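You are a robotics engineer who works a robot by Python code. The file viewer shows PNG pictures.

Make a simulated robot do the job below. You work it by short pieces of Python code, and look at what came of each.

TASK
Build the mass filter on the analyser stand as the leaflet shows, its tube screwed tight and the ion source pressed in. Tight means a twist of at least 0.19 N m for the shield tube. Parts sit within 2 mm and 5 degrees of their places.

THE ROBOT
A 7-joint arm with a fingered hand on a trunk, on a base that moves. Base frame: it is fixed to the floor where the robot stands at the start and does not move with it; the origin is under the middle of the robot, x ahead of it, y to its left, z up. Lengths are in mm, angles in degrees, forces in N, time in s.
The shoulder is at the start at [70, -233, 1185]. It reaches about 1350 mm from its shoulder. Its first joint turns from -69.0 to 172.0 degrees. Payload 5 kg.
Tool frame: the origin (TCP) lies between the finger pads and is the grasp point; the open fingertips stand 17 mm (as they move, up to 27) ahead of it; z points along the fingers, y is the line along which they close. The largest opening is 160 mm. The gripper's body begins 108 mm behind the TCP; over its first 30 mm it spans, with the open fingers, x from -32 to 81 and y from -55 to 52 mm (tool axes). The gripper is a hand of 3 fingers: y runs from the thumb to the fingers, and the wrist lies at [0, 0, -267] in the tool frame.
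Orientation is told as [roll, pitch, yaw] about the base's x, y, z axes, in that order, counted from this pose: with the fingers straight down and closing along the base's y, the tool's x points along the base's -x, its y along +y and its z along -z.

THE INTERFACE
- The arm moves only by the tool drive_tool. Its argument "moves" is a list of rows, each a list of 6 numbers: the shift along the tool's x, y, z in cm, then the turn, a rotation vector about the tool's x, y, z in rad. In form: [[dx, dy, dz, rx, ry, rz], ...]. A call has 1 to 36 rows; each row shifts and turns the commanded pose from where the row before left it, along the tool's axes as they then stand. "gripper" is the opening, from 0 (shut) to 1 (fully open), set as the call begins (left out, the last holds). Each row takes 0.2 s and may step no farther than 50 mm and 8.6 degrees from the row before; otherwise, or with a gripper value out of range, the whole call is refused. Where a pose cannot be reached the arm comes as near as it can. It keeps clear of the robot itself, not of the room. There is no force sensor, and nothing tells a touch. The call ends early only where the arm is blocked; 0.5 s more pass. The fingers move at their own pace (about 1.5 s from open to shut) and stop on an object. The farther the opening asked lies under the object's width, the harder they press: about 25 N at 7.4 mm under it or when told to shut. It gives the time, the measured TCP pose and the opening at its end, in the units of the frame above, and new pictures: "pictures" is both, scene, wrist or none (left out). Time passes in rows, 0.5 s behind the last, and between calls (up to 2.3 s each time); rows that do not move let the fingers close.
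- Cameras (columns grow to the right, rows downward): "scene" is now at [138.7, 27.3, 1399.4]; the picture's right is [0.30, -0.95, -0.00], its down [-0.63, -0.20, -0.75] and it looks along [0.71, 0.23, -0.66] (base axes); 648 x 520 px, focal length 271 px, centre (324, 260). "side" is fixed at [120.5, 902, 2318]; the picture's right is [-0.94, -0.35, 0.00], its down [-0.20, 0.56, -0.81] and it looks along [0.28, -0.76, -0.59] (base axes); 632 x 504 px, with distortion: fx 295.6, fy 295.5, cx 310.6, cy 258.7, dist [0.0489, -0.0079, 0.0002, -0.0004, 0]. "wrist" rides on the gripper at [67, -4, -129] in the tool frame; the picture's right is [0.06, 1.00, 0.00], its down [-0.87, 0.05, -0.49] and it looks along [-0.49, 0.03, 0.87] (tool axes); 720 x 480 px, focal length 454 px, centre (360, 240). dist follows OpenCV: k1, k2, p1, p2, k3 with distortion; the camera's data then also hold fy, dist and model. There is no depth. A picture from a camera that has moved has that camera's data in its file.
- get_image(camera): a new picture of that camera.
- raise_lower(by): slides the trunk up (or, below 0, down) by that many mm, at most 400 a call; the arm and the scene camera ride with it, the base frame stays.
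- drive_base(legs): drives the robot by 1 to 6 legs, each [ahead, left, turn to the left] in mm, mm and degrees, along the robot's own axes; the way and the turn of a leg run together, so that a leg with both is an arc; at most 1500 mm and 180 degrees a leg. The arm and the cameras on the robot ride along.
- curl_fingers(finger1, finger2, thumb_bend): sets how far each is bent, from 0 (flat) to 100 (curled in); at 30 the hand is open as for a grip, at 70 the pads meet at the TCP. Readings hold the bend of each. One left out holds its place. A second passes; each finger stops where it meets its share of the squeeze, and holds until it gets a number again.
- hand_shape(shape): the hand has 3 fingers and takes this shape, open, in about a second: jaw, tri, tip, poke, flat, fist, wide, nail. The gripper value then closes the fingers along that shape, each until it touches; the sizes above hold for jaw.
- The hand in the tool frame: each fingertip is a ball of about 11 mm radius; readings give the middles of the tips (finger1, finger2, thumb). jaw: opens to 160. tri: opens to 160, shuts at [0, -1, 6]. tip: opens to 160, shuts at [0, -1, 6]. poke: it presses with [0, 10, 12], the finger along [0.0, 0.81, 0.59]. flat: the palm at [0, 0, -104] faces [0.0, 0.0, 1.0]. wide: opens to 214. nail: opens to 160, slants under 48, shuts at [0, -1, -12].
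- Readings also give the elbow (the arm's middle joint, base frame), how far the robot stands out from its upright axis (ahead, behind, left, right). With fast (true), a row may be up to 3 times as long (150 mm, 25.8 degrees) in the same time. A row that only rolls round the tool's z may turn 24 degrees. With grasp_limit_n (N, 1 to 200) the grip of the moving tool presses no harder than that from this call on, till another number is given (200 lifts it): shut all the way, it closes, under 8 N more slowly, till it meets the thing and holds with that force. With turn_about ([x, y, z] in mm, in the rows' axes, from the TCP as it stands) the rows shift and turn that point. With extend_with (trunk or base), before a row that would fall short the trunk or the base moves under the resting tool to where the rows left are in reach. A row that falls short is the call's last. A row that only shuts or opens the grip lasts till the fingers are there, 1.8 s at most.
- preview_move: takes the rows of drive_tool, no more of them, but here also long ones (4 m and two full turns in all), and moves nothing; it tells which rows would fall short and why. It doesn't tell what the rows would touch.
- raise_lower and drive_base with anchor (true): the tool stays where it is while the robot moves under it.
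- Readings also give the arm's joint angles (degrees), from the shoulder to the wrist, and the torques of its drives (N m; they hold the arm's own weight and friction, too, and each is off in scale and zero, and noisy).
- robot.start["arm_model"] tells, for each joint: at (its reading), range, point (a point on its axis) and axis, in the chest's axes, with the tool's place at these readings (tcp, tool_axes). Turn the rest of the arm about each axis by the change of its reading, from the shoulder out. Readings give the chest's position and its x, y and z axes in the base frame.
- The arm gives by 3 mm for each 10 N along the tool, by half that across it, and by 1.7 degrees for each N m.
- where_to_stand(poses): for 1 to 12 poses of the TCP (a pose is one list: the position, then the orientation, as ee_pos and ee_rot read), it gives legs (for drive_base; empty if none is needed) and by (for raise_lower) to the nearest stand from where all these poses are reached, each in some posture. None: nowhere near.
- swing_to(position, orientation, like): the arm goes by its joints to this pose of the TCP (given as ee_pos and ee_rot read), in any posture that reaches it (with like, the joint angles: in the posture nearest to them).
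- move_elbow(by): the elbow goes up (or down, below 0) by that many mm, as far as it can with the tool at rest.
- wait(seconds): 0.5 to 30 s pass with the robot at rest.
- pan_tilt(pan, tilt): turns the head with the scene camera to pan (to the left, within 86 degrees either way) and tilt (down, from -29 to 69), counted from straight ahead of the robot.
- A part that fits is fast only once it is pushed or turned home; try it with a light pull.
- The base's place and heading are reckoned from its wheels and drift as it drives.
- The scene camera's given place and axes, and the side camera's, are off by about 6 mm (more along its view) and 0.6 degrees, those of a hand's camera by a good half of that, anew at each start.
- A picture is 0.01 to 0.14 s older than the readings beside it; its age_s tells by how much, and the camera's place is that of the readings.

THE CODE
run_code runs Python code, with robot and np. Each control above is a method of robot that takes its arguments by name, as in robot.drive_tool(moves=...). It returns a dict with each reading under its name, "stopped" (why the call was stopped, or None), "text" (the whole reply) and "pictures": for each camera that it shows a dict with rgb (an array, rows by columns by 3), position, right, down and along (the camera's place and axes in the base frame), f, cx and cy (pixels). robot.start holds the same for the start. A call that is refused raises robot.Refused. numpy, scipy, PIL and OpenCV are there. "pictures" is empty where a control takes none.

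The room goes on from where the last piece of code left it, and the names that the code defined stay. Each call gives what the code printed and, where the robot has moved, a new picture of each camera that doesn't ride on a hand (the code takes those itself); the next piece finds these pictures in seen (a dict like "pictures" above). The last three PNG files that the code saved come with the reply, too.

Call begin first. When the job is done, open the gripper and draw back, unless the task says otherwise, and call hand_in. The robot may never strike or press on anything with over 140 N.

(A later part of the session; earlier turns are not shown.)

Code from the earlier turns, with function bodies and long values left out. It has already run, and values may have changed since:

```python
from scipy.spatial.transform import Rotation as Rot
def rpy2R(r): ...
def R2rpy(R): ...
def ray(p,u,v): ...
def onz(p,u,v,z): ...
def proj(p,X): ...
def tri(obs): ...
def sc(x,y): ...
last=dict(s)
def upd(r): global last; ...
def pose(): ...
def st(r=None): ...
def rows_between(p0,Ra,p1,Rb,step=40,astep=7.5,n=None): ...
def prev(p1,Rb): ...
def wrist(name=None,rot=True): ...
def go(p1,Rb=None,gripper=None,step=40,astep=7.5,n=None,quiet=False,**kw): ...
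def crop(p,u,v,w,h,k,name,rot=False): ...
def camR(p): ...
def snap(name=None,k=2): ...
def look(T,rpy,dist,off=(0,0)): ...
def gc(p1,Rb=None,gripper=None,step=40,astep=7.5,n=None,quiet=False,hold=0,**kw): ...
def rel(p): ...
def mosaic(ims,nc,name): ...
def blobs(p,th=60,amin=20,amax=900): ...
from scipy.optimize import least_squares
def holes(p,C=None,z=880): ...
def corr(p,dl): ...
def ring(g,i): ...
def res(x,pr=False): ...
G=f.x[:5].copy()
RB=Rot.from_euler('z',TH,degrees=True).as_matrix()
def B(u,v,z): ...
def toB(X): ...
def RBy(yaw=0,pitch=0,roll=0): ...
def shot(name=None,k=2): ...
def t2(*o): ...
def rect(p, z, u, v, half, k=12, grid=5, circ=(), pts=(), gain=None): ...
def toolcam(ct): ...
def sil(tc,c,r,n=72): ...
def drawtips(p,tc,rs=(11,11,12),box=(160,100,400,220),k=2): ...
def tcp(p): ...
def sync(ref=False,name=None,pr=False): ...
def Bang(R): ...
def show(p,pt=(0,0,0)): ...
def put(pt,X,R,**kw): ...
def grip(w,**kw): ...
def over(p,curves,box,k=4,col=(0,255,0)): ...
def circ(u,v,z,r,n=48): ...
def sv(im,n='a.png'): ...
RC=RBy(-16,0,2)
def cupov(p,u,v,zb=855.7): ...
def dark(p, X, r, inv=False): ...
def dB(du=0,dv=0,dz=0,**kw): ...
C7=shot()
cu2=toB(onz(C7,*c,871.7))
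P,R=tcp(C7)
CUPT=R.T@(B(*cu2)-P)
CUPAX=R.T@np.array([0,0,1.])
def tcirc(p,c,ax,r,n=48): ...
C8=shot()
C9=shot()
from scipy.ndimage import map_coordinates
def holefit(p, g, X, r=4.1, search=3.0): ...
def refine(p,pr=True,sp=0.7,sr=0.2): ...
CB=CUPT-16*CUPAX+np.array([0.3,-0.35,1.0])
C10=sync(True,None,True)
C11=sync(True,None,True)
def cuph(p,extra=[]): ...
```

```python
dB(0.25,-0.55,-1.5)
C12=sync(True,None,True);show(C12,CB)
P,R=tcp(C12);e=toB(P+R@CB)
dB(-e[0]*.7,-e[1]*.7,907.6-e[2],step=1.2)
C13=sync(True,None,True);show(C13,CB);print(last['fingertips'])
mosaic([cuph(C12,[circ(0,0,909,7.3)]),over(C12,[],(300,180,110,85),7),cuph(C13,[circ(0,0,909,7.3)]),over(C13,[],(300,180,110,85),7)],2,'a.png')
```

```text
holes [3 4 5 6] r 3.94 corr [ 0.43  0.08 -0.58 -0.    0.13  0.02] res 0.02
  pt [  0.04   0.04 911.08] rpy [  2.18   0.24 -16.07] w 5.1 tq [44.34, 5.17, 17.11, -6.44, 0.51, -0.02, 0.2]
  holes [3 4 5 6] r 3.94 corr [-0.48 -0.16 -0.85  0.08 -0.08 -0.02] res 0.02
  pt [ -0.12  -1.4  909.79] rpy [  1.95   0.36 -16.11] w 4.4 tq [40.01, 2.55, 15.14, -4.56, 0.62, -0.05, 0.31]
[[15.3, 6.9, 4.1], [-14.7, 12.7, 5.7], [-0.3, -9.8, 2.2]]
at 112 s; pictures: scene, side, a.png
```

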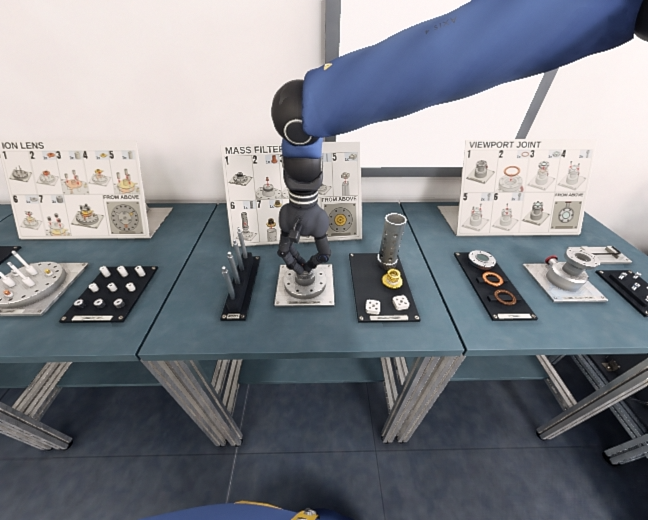

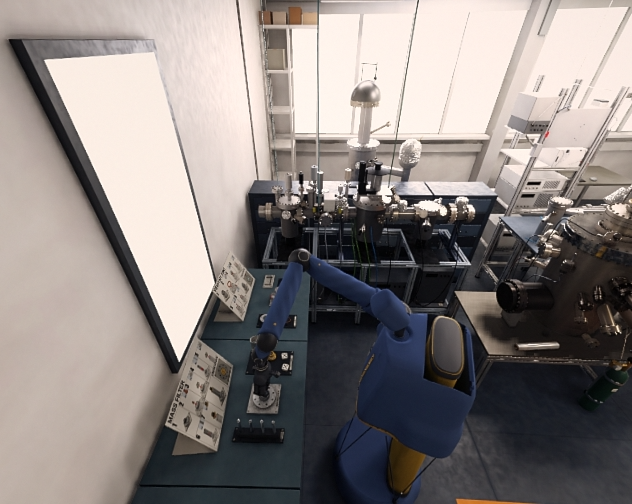

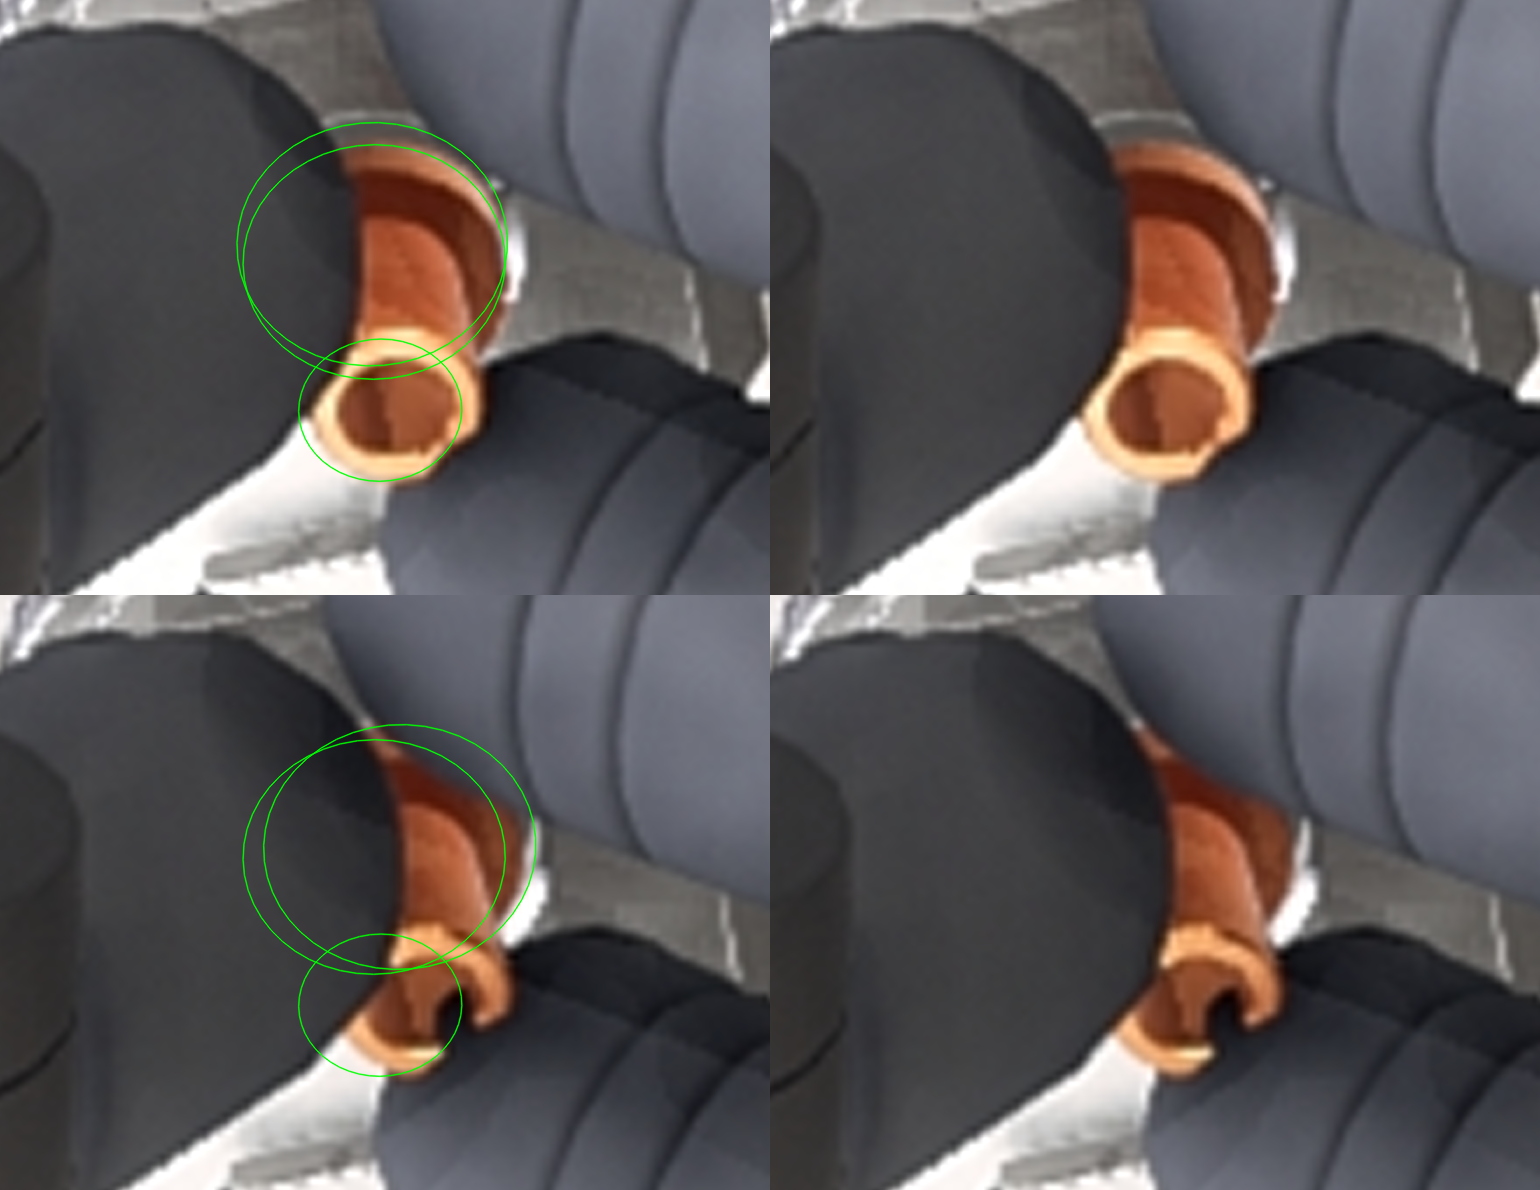

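```python
grip(16)
C14=refine(shot())
dB(0,0,20,step=5)
grip(40)
C15=sync(True,None,True)
mosaic([over(C14,[circ(0,0,909,7),circ(0,0,922,4)],(300,170,110,85),7),over(C15,[circ(0,0,909,7),circ(0,0,922,4)],(300,150,110,85),7)],2,'a.png')
```

```text
grip 17.4 [69.0, 67.0, 66.0] [[14.6, 14.0, 5.3], [-15.1, 16.3, 3.4], [-0.1, -14.0, 1.1]] None
  holes [3 4 5 6] r 3.96 corr [-1.63 -0.36 -0.05  0.1   0.05 -0.05] res 0.08
  grip 39.4 [60.0, 60.0, 60.0] [[16.3, 31.1, 5.7], [-15.2, 31.2, 6.4], [0.0, -31.9, 5.0]] None
  holes [1 3 4 5 6] r 3.96 corr [-0.92 -2.2  -0.12  0.03  0.03 -0.03] res 0.07
at 116 s; pictures: scene, side, a.png
```

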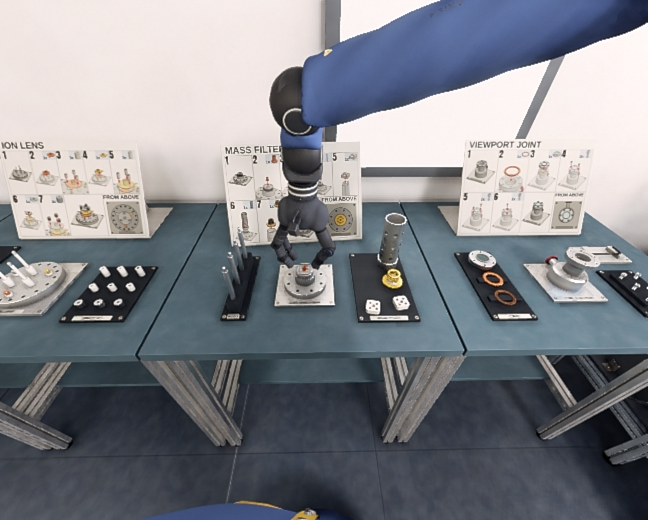

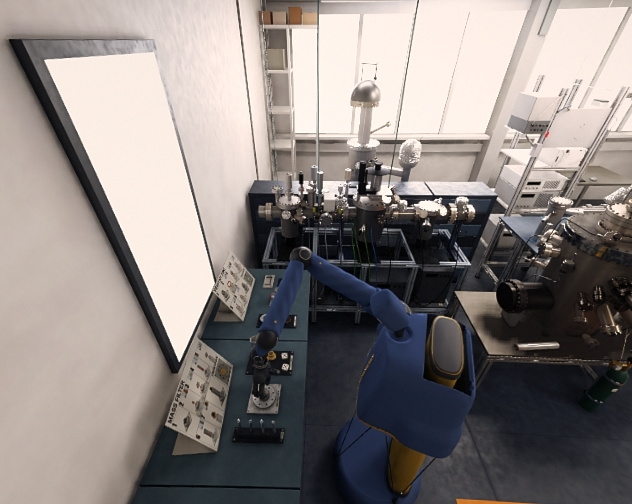

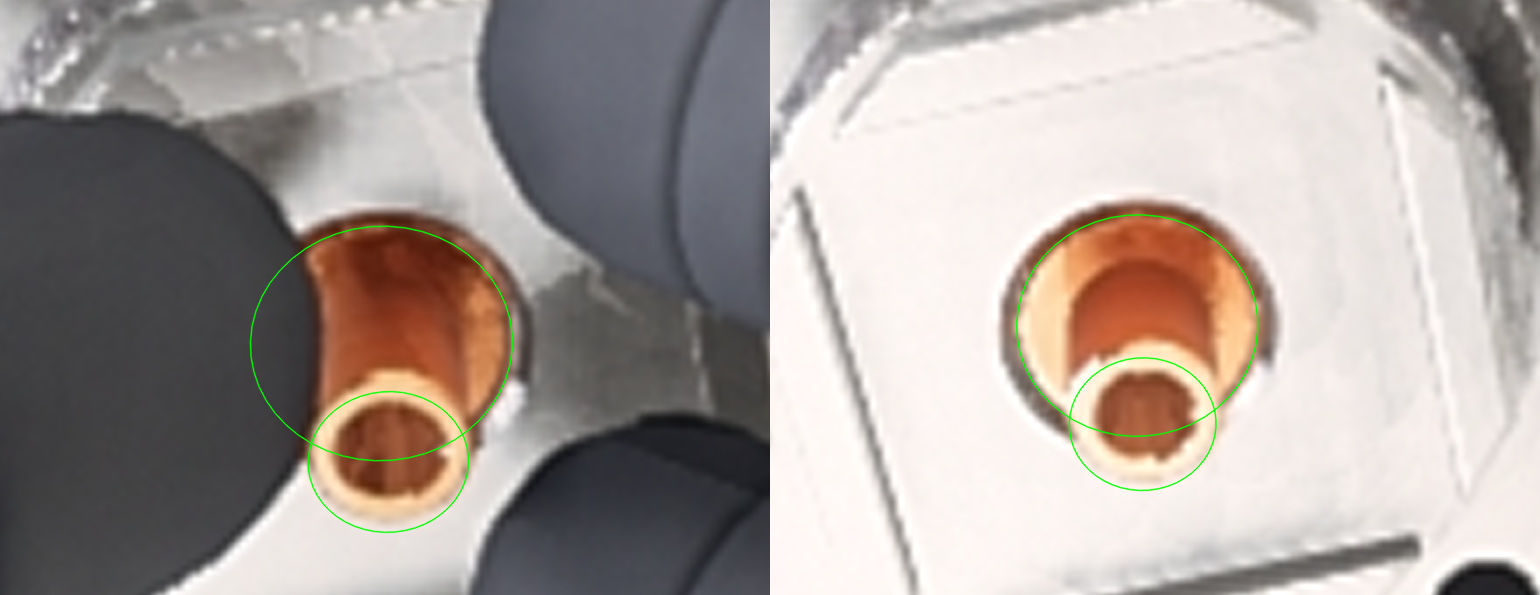

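```python
from scipy.ndimage import gaussian_filter
SA,SC,STK=16.0,4.0,12.0
def sp_outline(z):
    a,c=SA,SA-SC
    return np.array([[a,-c,z],[a,c,z],[c,a,z],[-c,a,z],[-a,c,z],[-a,-c,z],[-c,-a,z],[c,-a,z]])
SH=[(0,0,4.4),(8,8,3.3),(8,-8,3.3),(-8,8,3.3),(-8,-8,3.3)]
def sp_curves(c,R,bottom=True):
    t=np.linspace(0,2*np.pi,32,endpoint=False)
    L=[sp_outline(0)]+([sp_outline(-STK)] if bottom else [])+[np.stack([x+r*np.cos(t),y+r*np.sin(t),0*t],1) for x,y,r in SH]
    return [l@R.T+c for l in L]
def edgefit(p,model,x0,sig,rng=(5,3,2),mask=None,minc=12,g=None,pr=True):
    # model(x)-> points (n,3), inner points (n,3); edge is bright->dark from the 'inner' side
    if g is None: g=p['rgb'].astype(float).mean(2)
    g=gaussian_filter(g,.5);x=np.array(x0,float);x0=x.copy();sig=np.array(sig,float)
    for r in rng:
        X,T,sg=model(x);q=proj(p,X);tt=proj(p,X+T*.05)-q;tt/=np.linalg.norm(tt,axis=1)[:,None];nn=np.stack([tt[:,1],-tt[:,0]],1)
        s=np.arange(-r-.5,r+.51,.25);Q=q[:,None]+nn[:,None]*s[None,:,None]
        v=map_coordinates(g,[Q[...,1],Q[...,0]],order=1,mode='nearest');d=v[:,4:]-v[:,:-4];ss=s[2:-2]
        d=np.where(sg[:,None]==0,np.abs(d),d*sg[:,None])
        j=d.argmax(1);m=d.max(1)
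        w=np.clip(d-.6*m[:,None],0,None)*(np.abs(ss[None]-ss[j][:,None])<1.3)
        off=(w*ss).sum(1)/np.maximum(w.sum(1),1e-9)
        ok=(m>minc)&(j>0)&(j<len(ss)-1)&(q[:,0]>3)&(q[:,0]<716)&(q[:,1]>3)&(q[:,1]<476)
        if mask is not None: ok&=mask(q)
        tq=q+nn*off[:,None];wt=np.clip(m/40,.3,1)*ok
        f=least_squares(lambda y:np.r_[wt*((proj(p,model(y)[0])-tq)*nn).sum(1)/.4,(y-x0)/sig],x,loss='soft_l1')
        x=f.x
    e=((proj(p,model(x)[0])-tq)*nn).sum(1)[ok]
    if pr:print('  fit',x,'n',ok.sum(),'/',len(ok),'mad %.2f'%np.median(np.abs(e)))
    return x
def sp_pts(outline=True,side=None):
    # counter-clockwise seen from above
    X=[];T=[];S=[]
    t=np.linspace(0,2*np.pi,24,endpoint=False)
    for x,y,r in SH:
        X+=list(np.stack([x+r*np.cos(t),y+r*np.sin(t),0*t],1));T+=list(np.stack([-np.sin(t),np.cos(t),0*t],1));S+=[-1]*24
    return np.array(X),np.array(T),np.array(S)
def sp_model(p,R_,c_,outline=True):
    X,T,S=sp_pts();X=list(X);T=list(T);S=list(S)
    if outline:
        cam=R_.T@(p['position']-c_);o=sp_outline(0)
        for i in range(8):
            a,b=o[i],o[(i+1)%8];d=b-a;n=np.array([d[1],-d[0],0])
            z=-STK if n@(cam-a)>0 else 0
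            m=12 if i%2==0 else 3
            for s_ in np.linspace(.15,.85,m): X.append(a+d*s_+[0,0,z]);T.append(d/np.linalg.norm(d));S.append(1)
    return np.array(X),np.array(T),np.array(S)
def Rz(a): return Rot.from_euler('z',a,degrees=True).as_matrix()
def fit_sp(p,x0,sig=(3,3,.01,5),outline=True,**kw):
    X,T,S=sp_model(p,RB@Rz(x0[3]),B(*x0[:3]),outline)
    def model(x):
        R=RB@Rz(x[3]);return X@R.T+B(*x[:3]),T@R.T,S
    return edgefit(p,model,x0,sig,**kw)
def spov(p,x,k=5,w=150):
    c=proj(p,B(*x[:3]));return over(p,sp_curves(B(*x[:3]),RB@Rz(x[3])),(c[0]-w/2,c[1]-w/2,w,w),k)
dB(0,0,30)
gc(B(-60,-100,975),RBy(40),gripper=46/160,quiet=True)
RS=RBy(78.4,0,1.5)
gc(B(-89.3,-170.7,920),RS,quiet=True)
D1=sync(name='w.png');show(D1)
x=fit_sp(D1,[-89.3,-170.7,867.3,-11.6])
sv(spov(D1,x,6))
```

```text
pt [ -90.99 -172.2   921.11] rpy [ 1.34 -0.01 78.2 ] w 45.3 tq [40.72, 1.43, 14.13, -6.52, 0.15, 0.21, 0.46]
  fit [ -89.14 -169.63  867.3   -11.55] n 158 / 180 mad 0.41
at 120 s; pictures: scene, side, w.png, a.png
```

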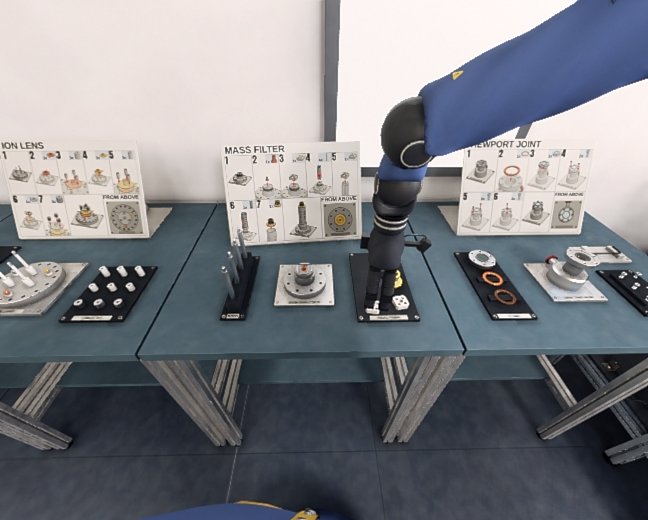

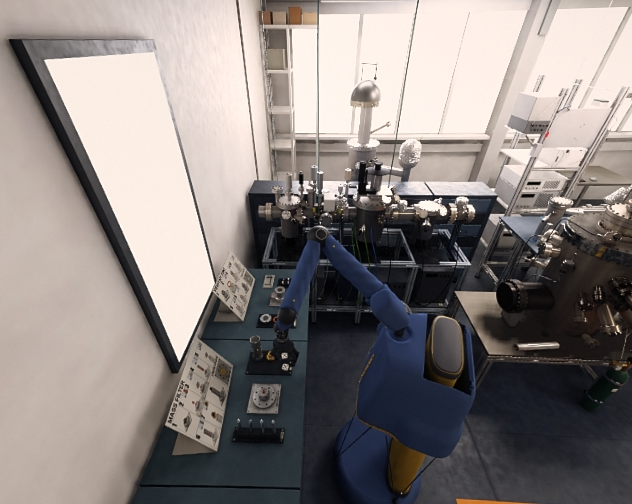

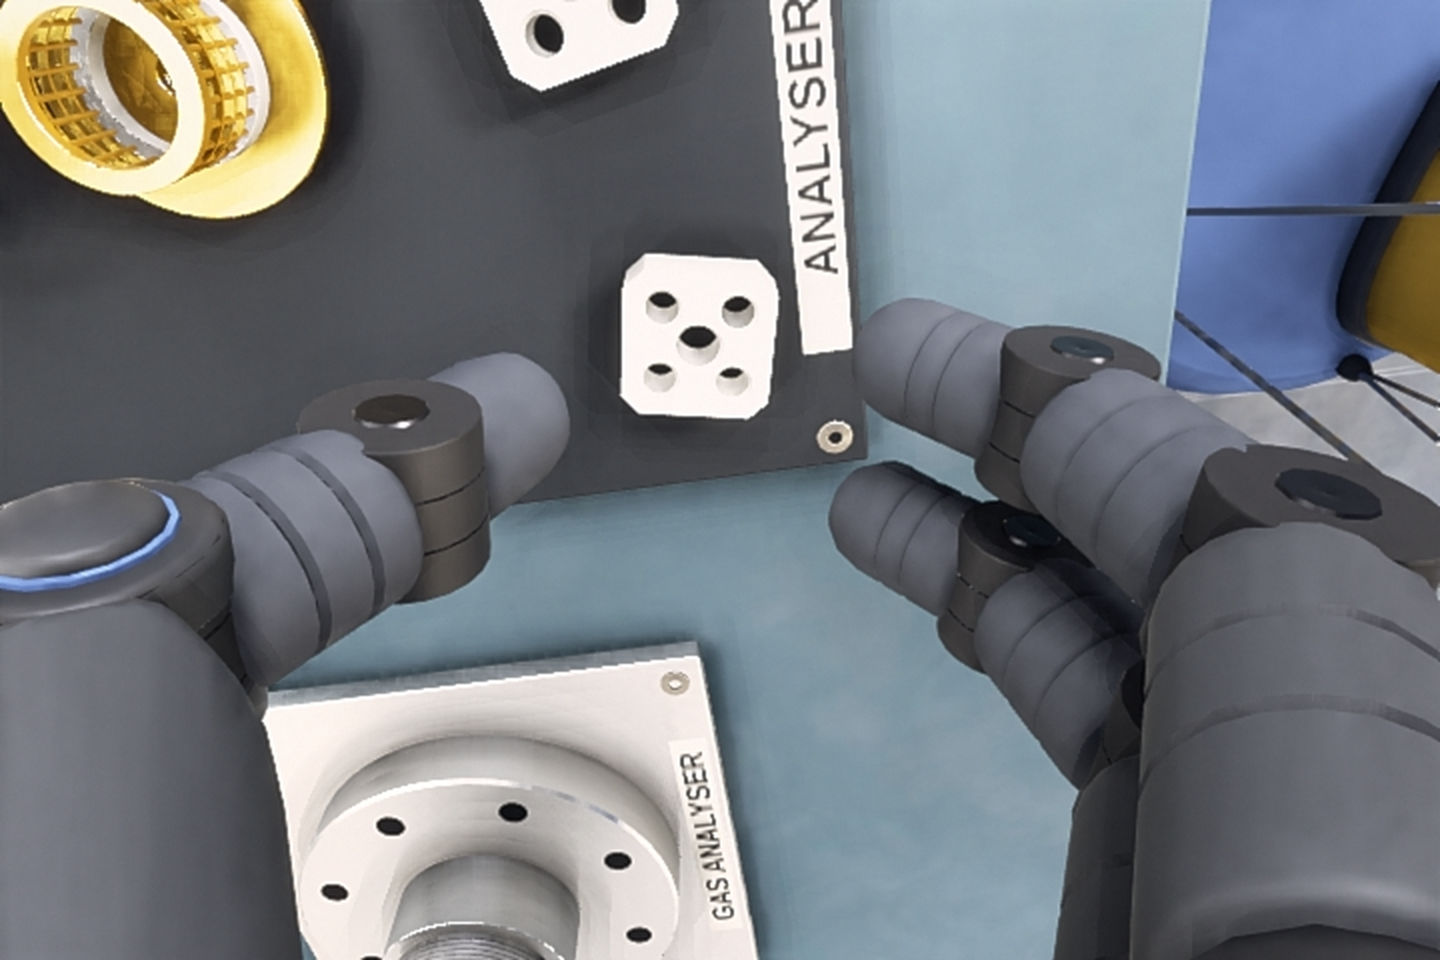

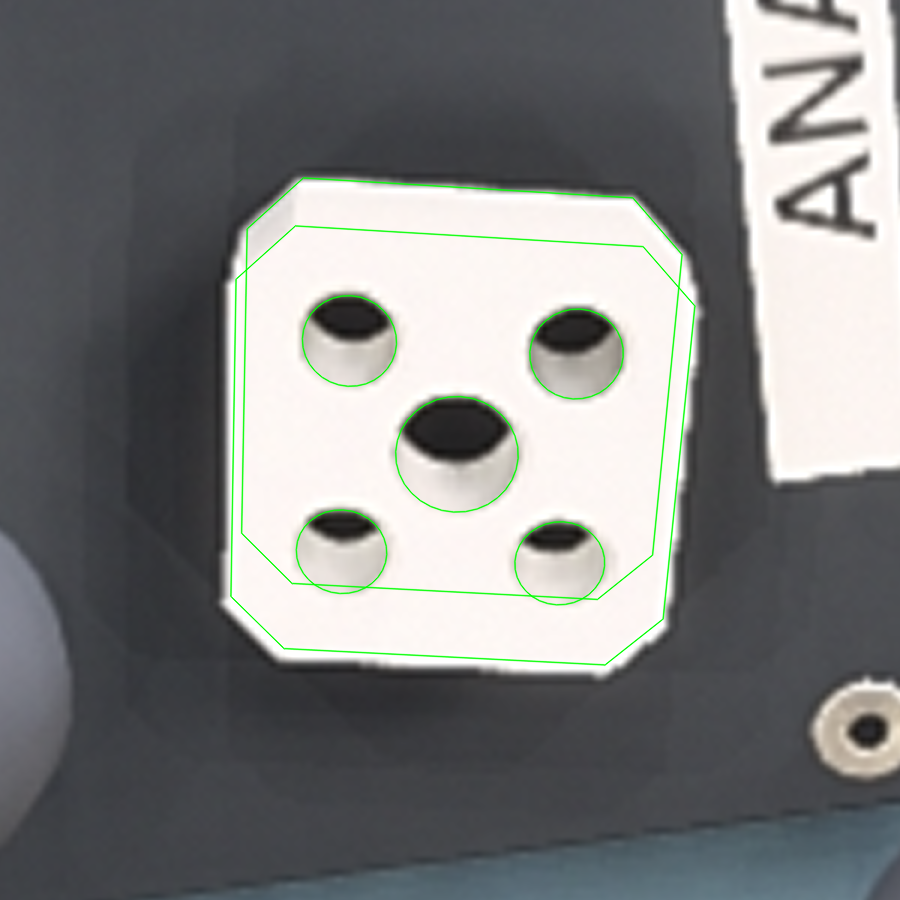

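```python
dB(0,0,120)
Rh=rpy2R([0,0,10])
gc([430,60,1200],Rh,quiet=True)
upd(robot.pan_tilt(pan=10,tilt=15))
r=prev([330,55,1345],Rh)
```

```text
every row is in reach
fingertips at the last pose, as now bent (base frame): [[309.0, 85.0, 1340.0], [338.0, 90.0, 1339.0], [336.0, 20.0, 1341.0]]
at 126 s; pictures: scene, side
```

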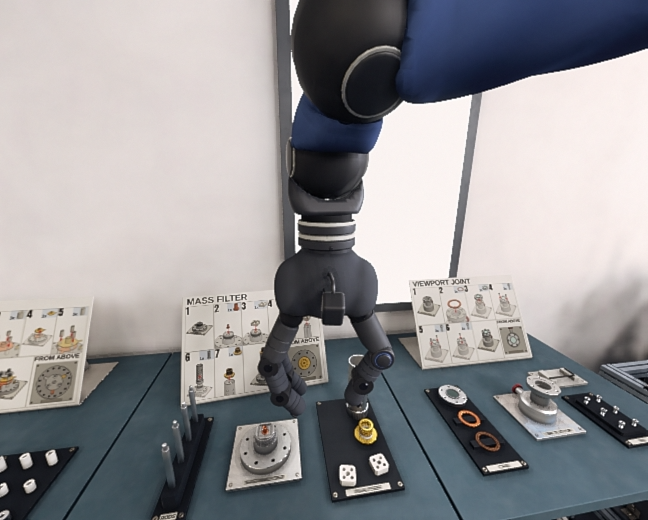

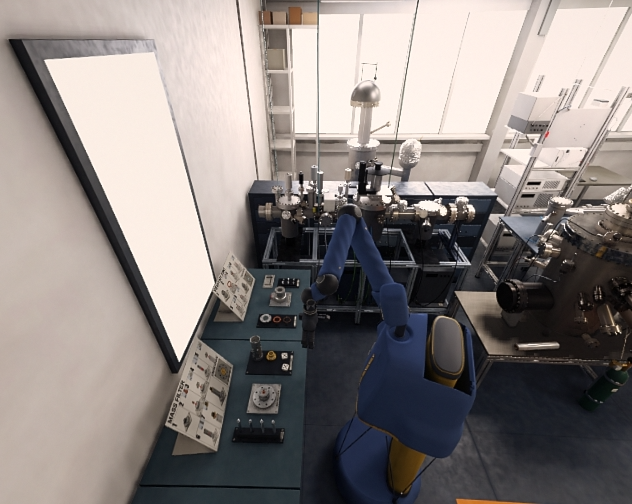

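```python
q=seen['scene'];print(q['position'])
gc([335,55,1400],Rh,gripper=33/160)
upd(robot.pan_tilt(pan=10,tilt=0))
def sidepic():
    q=robot.get_image(camera='scene')['pictures']['scene'];P,R=pose();c=proj(q,P)
    t=np.linspace(0,2*np.pi,48)
    L=[(np.array(tp)+r*np.stack([0*t,np.cos(t),np.sin(t)],1))@R.T+P for tp,r in zip(last['fingertips'],(11,11,12))]
    return over(q,[],(c[0]-130,c[1]-80,260,120),6),q
a1,q1=sidepic();print(last['fingertips'])
upd(robot.hand_shape(shape='nail'));grip(33)
a2,q2=sidepic()
mosaic([a1,a2],1,'a.png');print(q1['position'],last['ee_pos'])
```

```text
[ 152.1   13.8 1443.3]
t 128.0 pos [335.5, 57.9, 1398.1] rot [0.2, 0.2, 9.9] w 33.7 stop None 
  q [162.2, 19.8, -91.6, 114.9, -73.8, 71.0, 95.5] tq [18.01, -0.19, 9.08, -14.65, 0.06, 0.16, 0.29] bend [62.0, 62.0, 62.0]
[[15.6, 26.5, 5.8], [-14.9, 26.5, 6.3], [0.1, -28.1, 5.3]]
  grip 34.3 [66.0, 67.0, 53.0] [[15.0, 26.9, -11.7], [-15.4, 27.1, -12.1], [-0.1, -29.7, -12.4]] None
[ 147.5   13.1 1469. ] [336.5, 57.0, 1397.5]
at 134 s; pictures: scene, side, a.png
```

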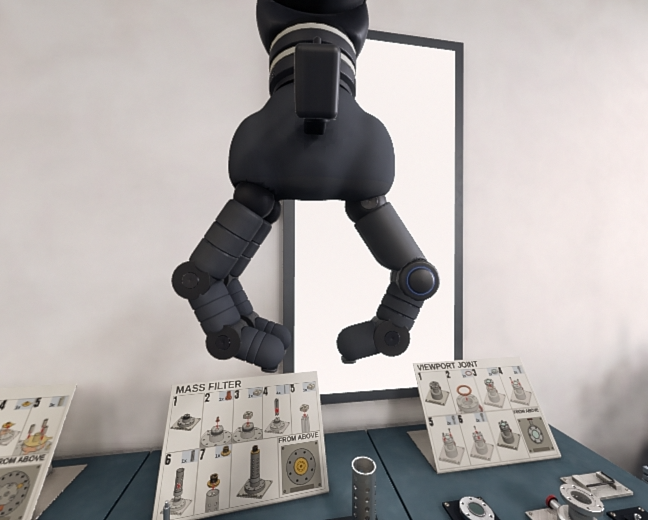

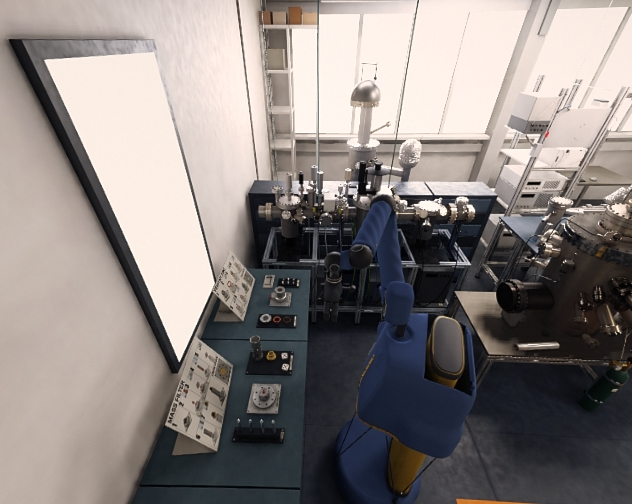

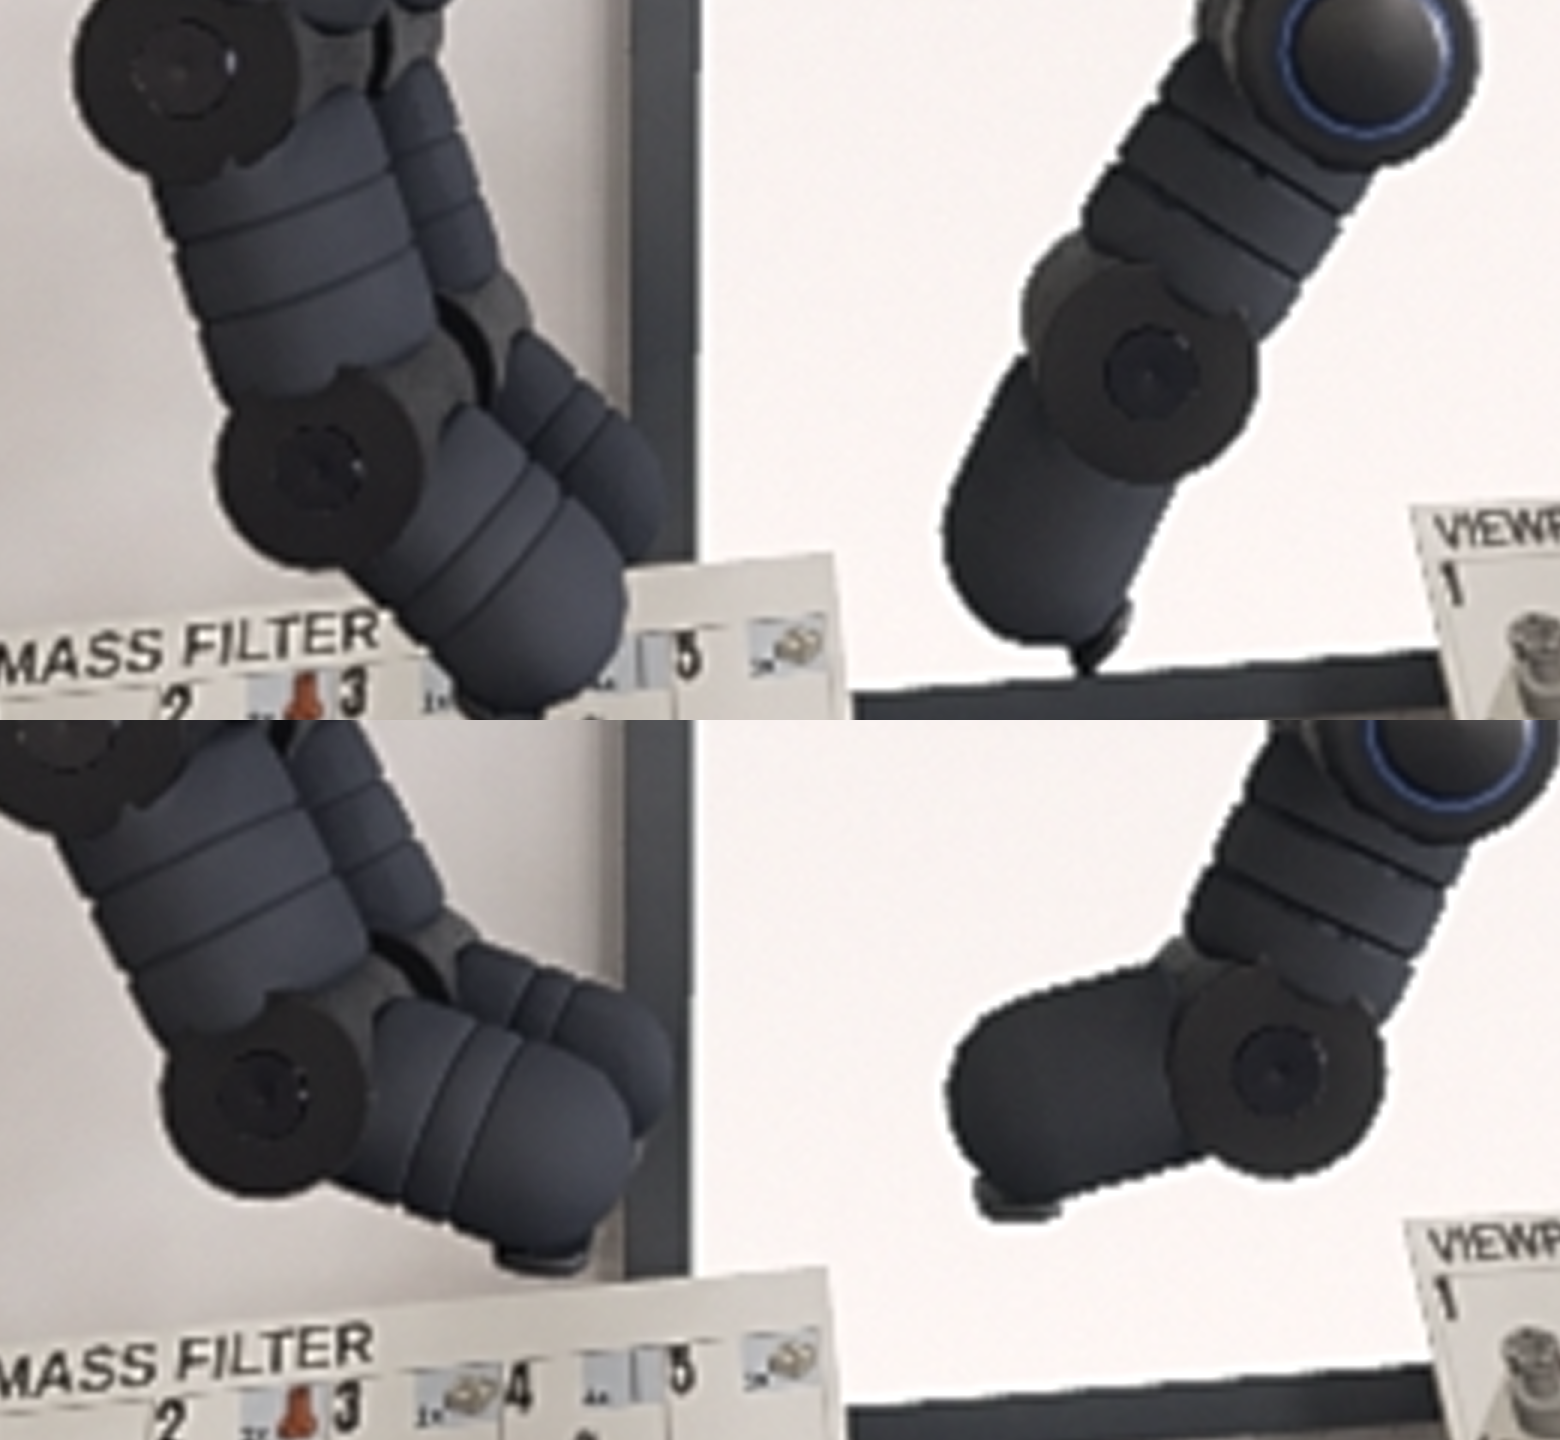

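```python
grip(44)
gc([430,60,1200],Rh,quiet=True)
upd(robot.pan_tilt(pan=17.5,tilt=41.4))
sync()
RS=RBy(78.4,0,0.5)
gc(B(-89.3,-170.7,1040),RS,quiet=True)
gc(B(-89.3,-170.2,890),RS,quiet=True)
D2=sync(name='w.png');show(D2)
SA,SC,STK=16.5,4.0,10.0
x=fit_sp(D2,[-89.3,-170.2,867.0,-11.6])
x1=fit_sp(D1,[-89.3,-170.2,867.0,-11.6])
mosaic([spov(D2,x,5),spov(D1,x1,5)],2,'a.png')
```

```text
grip 41.2 [63.0, 63.0, 50.0] [[15.0, 32.8, -12.5], [-14.7, 32.4, -10.7], [-0.3, -34.1, -12.6]] None
  pt [ -86.98 -171.17  887.34] rpy [ 0.44  0.13 78.45] w 41.5 tq [42.63, -0.52, 15.08, -5.07, 0.04, 0.0, 0.34]
  fit [ -89.03 -171.85  867.    -11.3 ] n 60 / 180 mad 0.55
  fit [ -89.1  -169.5   867.    -11.53] n 165 / 180 mad 0.37
at 142 s; pictures: scene, side, w.png, a.png
```

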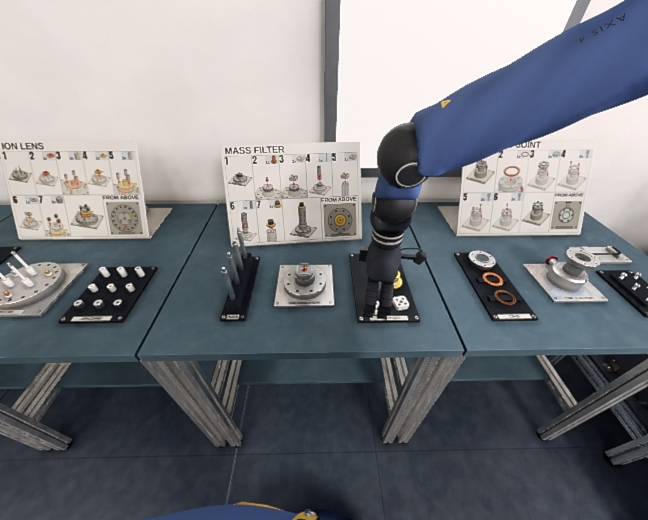

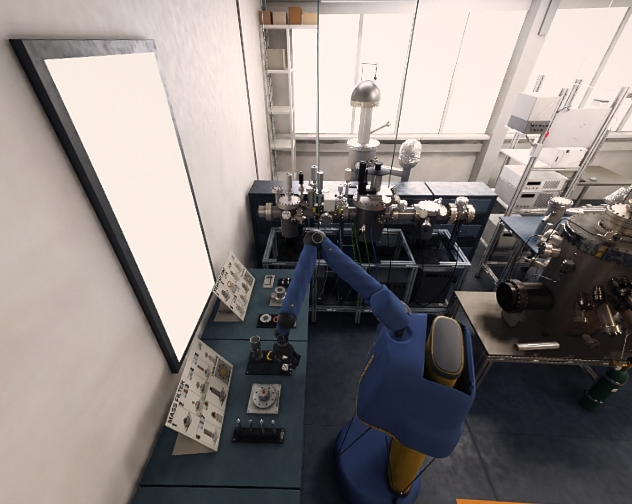

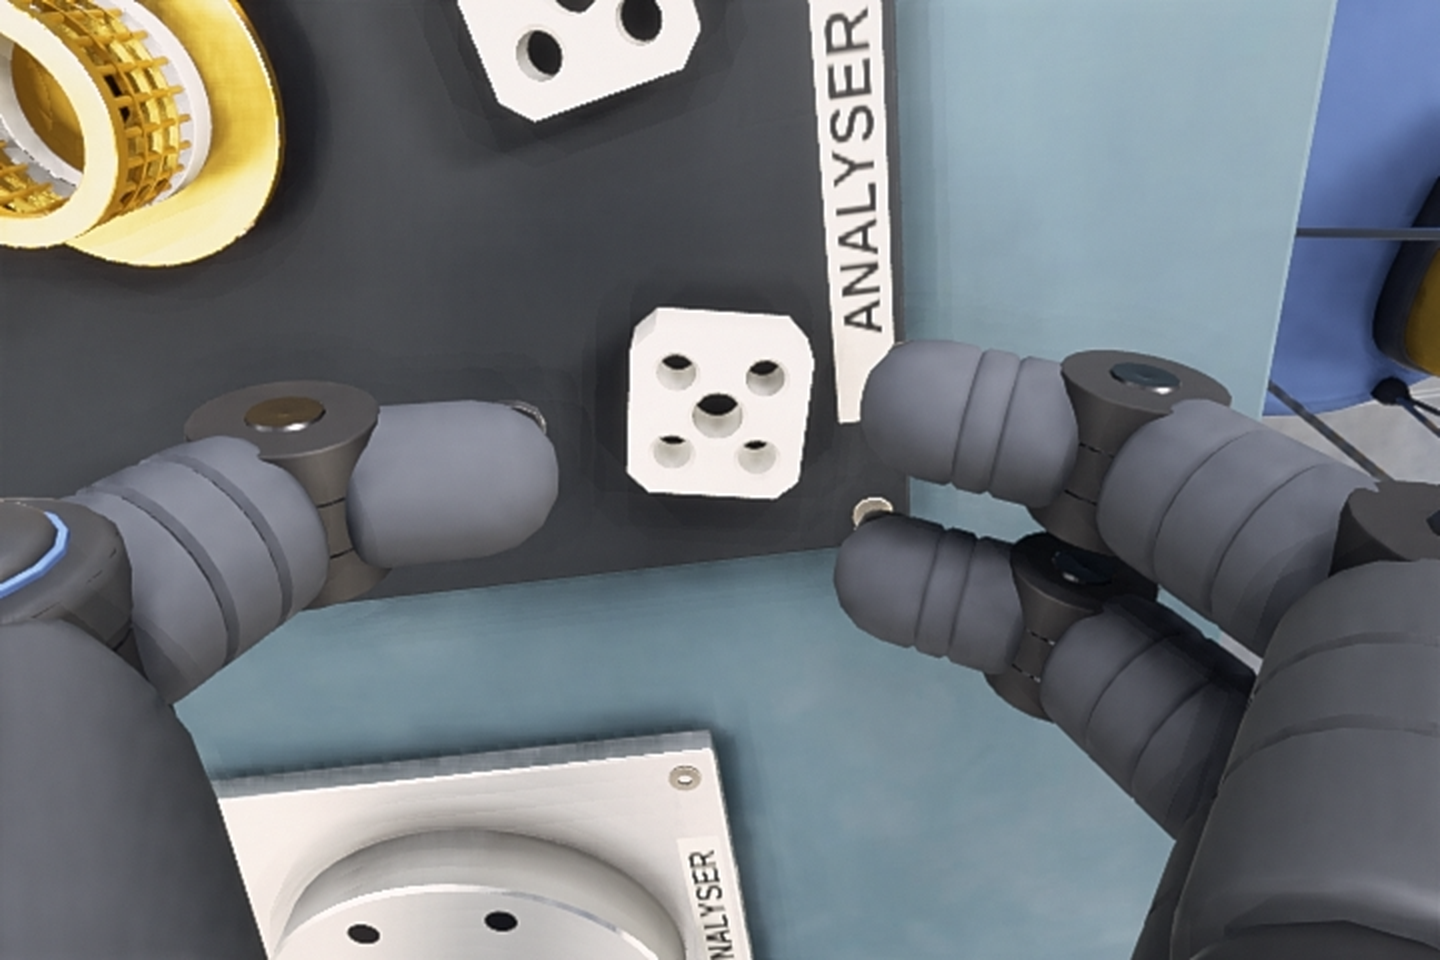

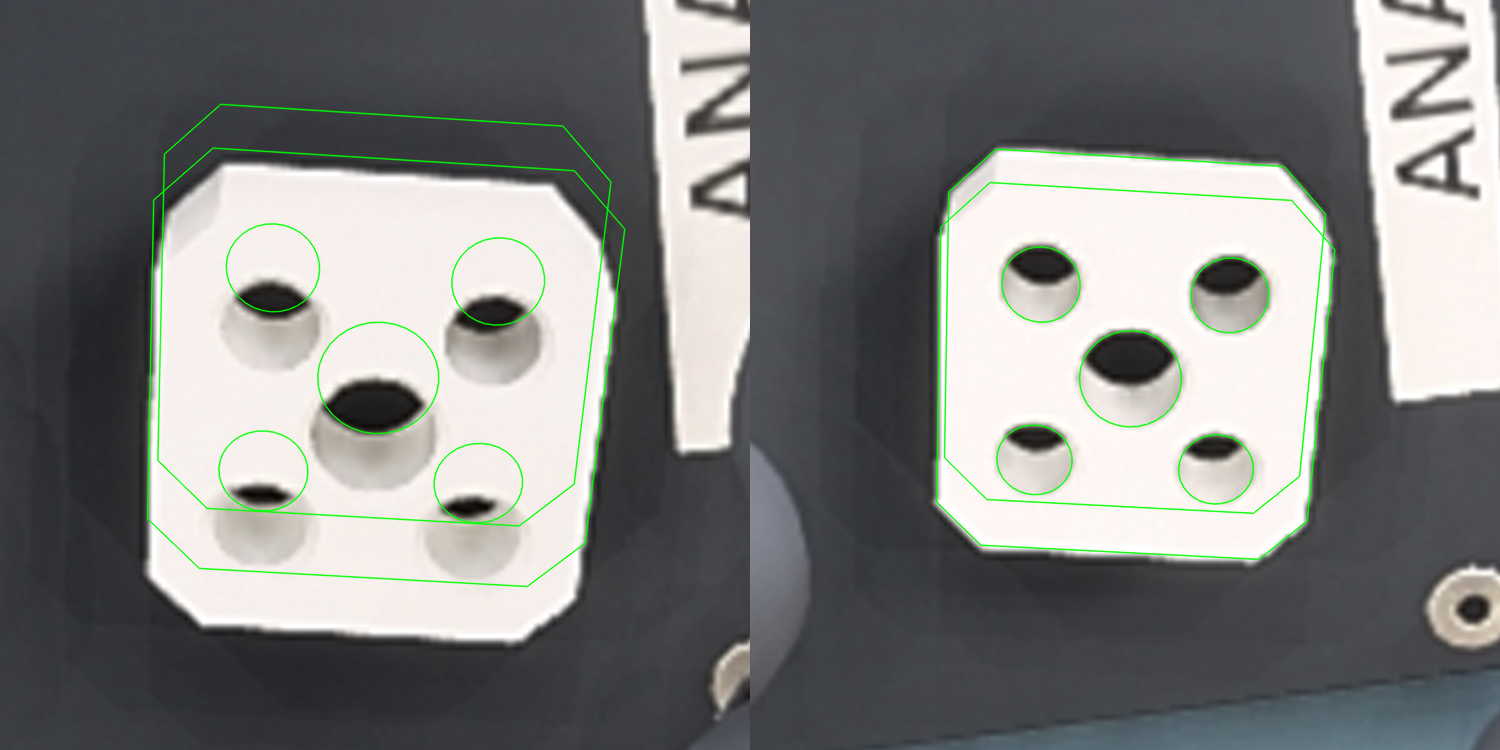

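```python
upd(robot.wait(seconds=1.0));st();print(last['robot x, y, heading'],last['chest position'],last['trunk travel left (down, up)'])
D3=sync();show(D3)
print(np.abs(D3['rgb'].astype(int)-D2['rgb']).mean(),D2['age_s'])
x=fit_sp(D3,[-89.3,-167.5,867.0,-11.6],rng=(6,4,3,2))
print([ (toB(onz(D3,u/2-.25,v/2-.25,875)),) for u,v in [(364,934),(501,921)]],toB(ring(G,[5,6])))
print(toB(onz(D3,872/2,515/2,857.5)),toB(onz(D1,835/2,437/2,857.5)))
print([ (toB(onz(D1,u/2-.25,v/2-.25,875)),) for u,v in [(391,825),(513,812)]])
sv(spov(D3,x,5))
```

```text
t 143.0 pos [586.6, 38.2, 887.8] rot [0.6, 0.1, 97.3] w 41.5 stop None 
  q [125.1, 11.7, -123.2, 121.7, -51.9, 17.5, 8.3] tq [43.64, 0.03, 15.07, -5.18, 0.13, 0.18, 0.39] bend [63.0, 63.0, 50.0]
[0.3, -1.2, 0.2] [5.3, -2.0, 1185.1] [-575.0, 365.0]
  pt [ -86.97 -171.17  887.34] rpy [ 0.43  0.13 78.45] w 41.5 tq [43.64, 0.03, 15.07, -5.18, 0.13, 0.18, 0.39]
1.4015779320987654 0.022
  fit [ -88.24 -167.34  867.    -11.76] n 172 / 180 mad 0.48
[(array([ 17.78, -41.08, 875.  ]),), (array([-17.32, -41.23, 875.  ]),)] [[-42.45 -17.59 875.  ]
 [-17.59 -42.45 875.  ]]
[-116.64 -135.93  857.5 ] [-117.96 -137.87  857.5 ]
[(array([ 16.79, -43.22, 875.  ]),), (array([-18.15, -42.85, 875.  ]),)]
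at 143 s; pictures: scene, side, a.png
```

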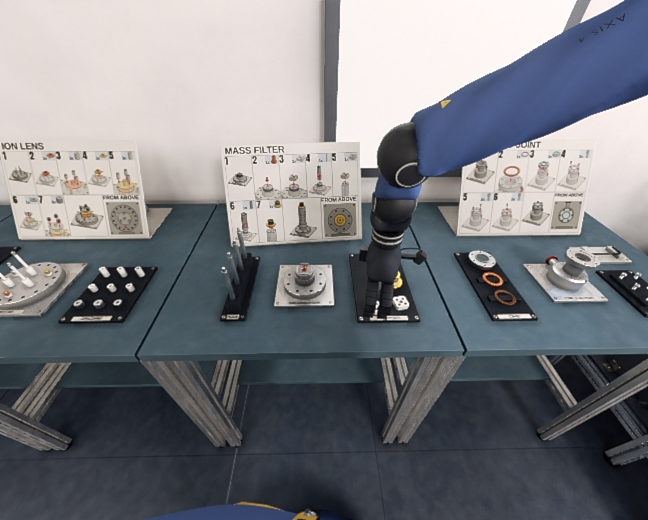

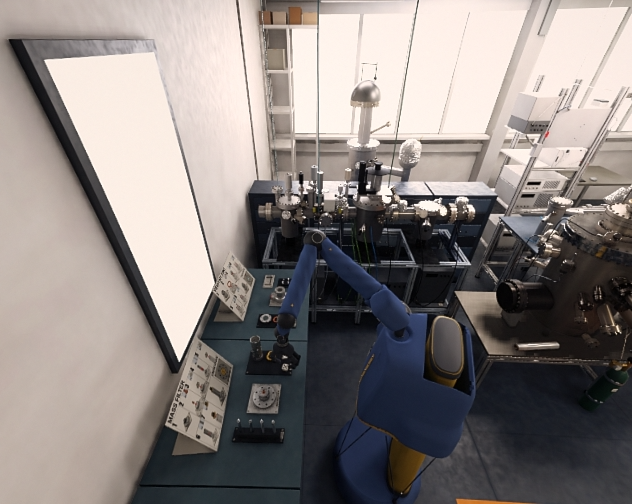

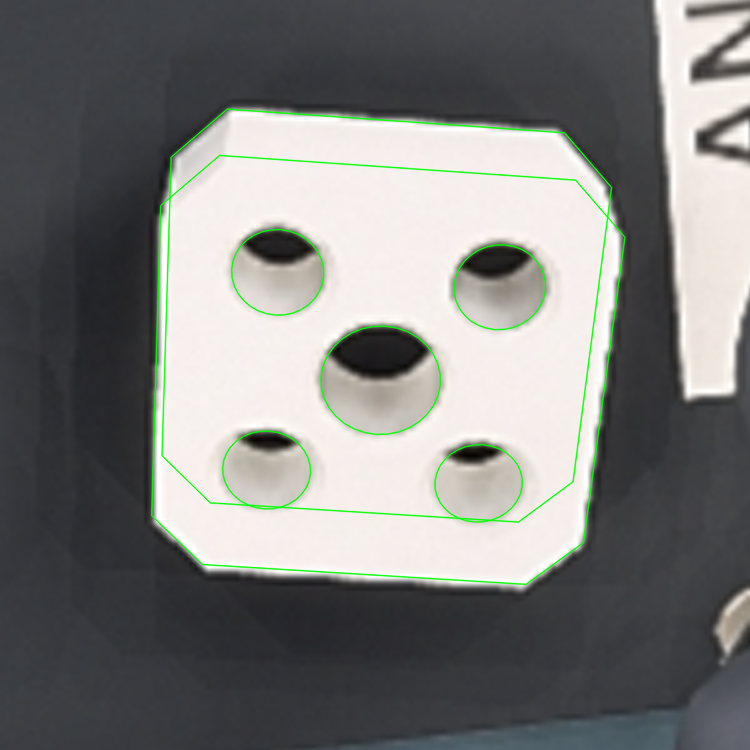

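```python
PS=np.array([0,-0.65,0.])
RS=RBy(x[3]+90,0,0.5)
put(PS,B(x[0],x[1],866),RS,step=8)
D4=sync();show(D4,PS)
def fit_sp2(p,x0,**kw):
    best=None
    import io,contextlib
    g=p['rgb'].astype(float).mean(2)
    X,T,S=sp_model(p,RB@Rz(x0[3]),B(*x0[:3]));R=RB@Rz(x0[3]);N=np.cross(T,[0,0,1.])*S[:,None]*.6
    for du in np.arange(-4,4.1,.5):
        for dv in np.arange(-4,4.1,.5):
            c=B(x0[0]+du,x0[1]+dv,x0[2])
            a=proj(p,(X-N)@R.T+c);b=proj(p,(X+N)@R.T+c)
            sc_=np.clip(map_coordinates(g,[a[:,1],a[:,0]],order=1,mode='nearest')-map_coordinates(g,[b[:,1],b[:,0]],order=1,mode='nearest'),-40,40).sum()
            if best is None or sc_>best[0]:best=(sc_,du,dv)
    return fit_sp(p,[x0[0]+best[1],x0[1]+best[2],x0[2],x0[3]],rng=(3,2,2),**kw)
x=fit_sp2(D4,x)
xz=fit_sp2(D4,x,sig=(3,3,3,5))
sv(spov(D4,x,5))
```

```text
pt [ -89.64 -168.04  867.55] rpy [ 0.47  0.12 78.44] w 41.5 tq [44.32, 1.33, 14.95, -4.13, 0.12, 0.15, 0.34]
  fit [ -89.36 -168.39  867.    -11.7 ] n 147 / 180 mad 0.51
  fit [ -89.36 -168.41  867.05  -11.7 ] n 147 / 180 mad 0.52
at 144 s; pictures: scene, side, a.png
```

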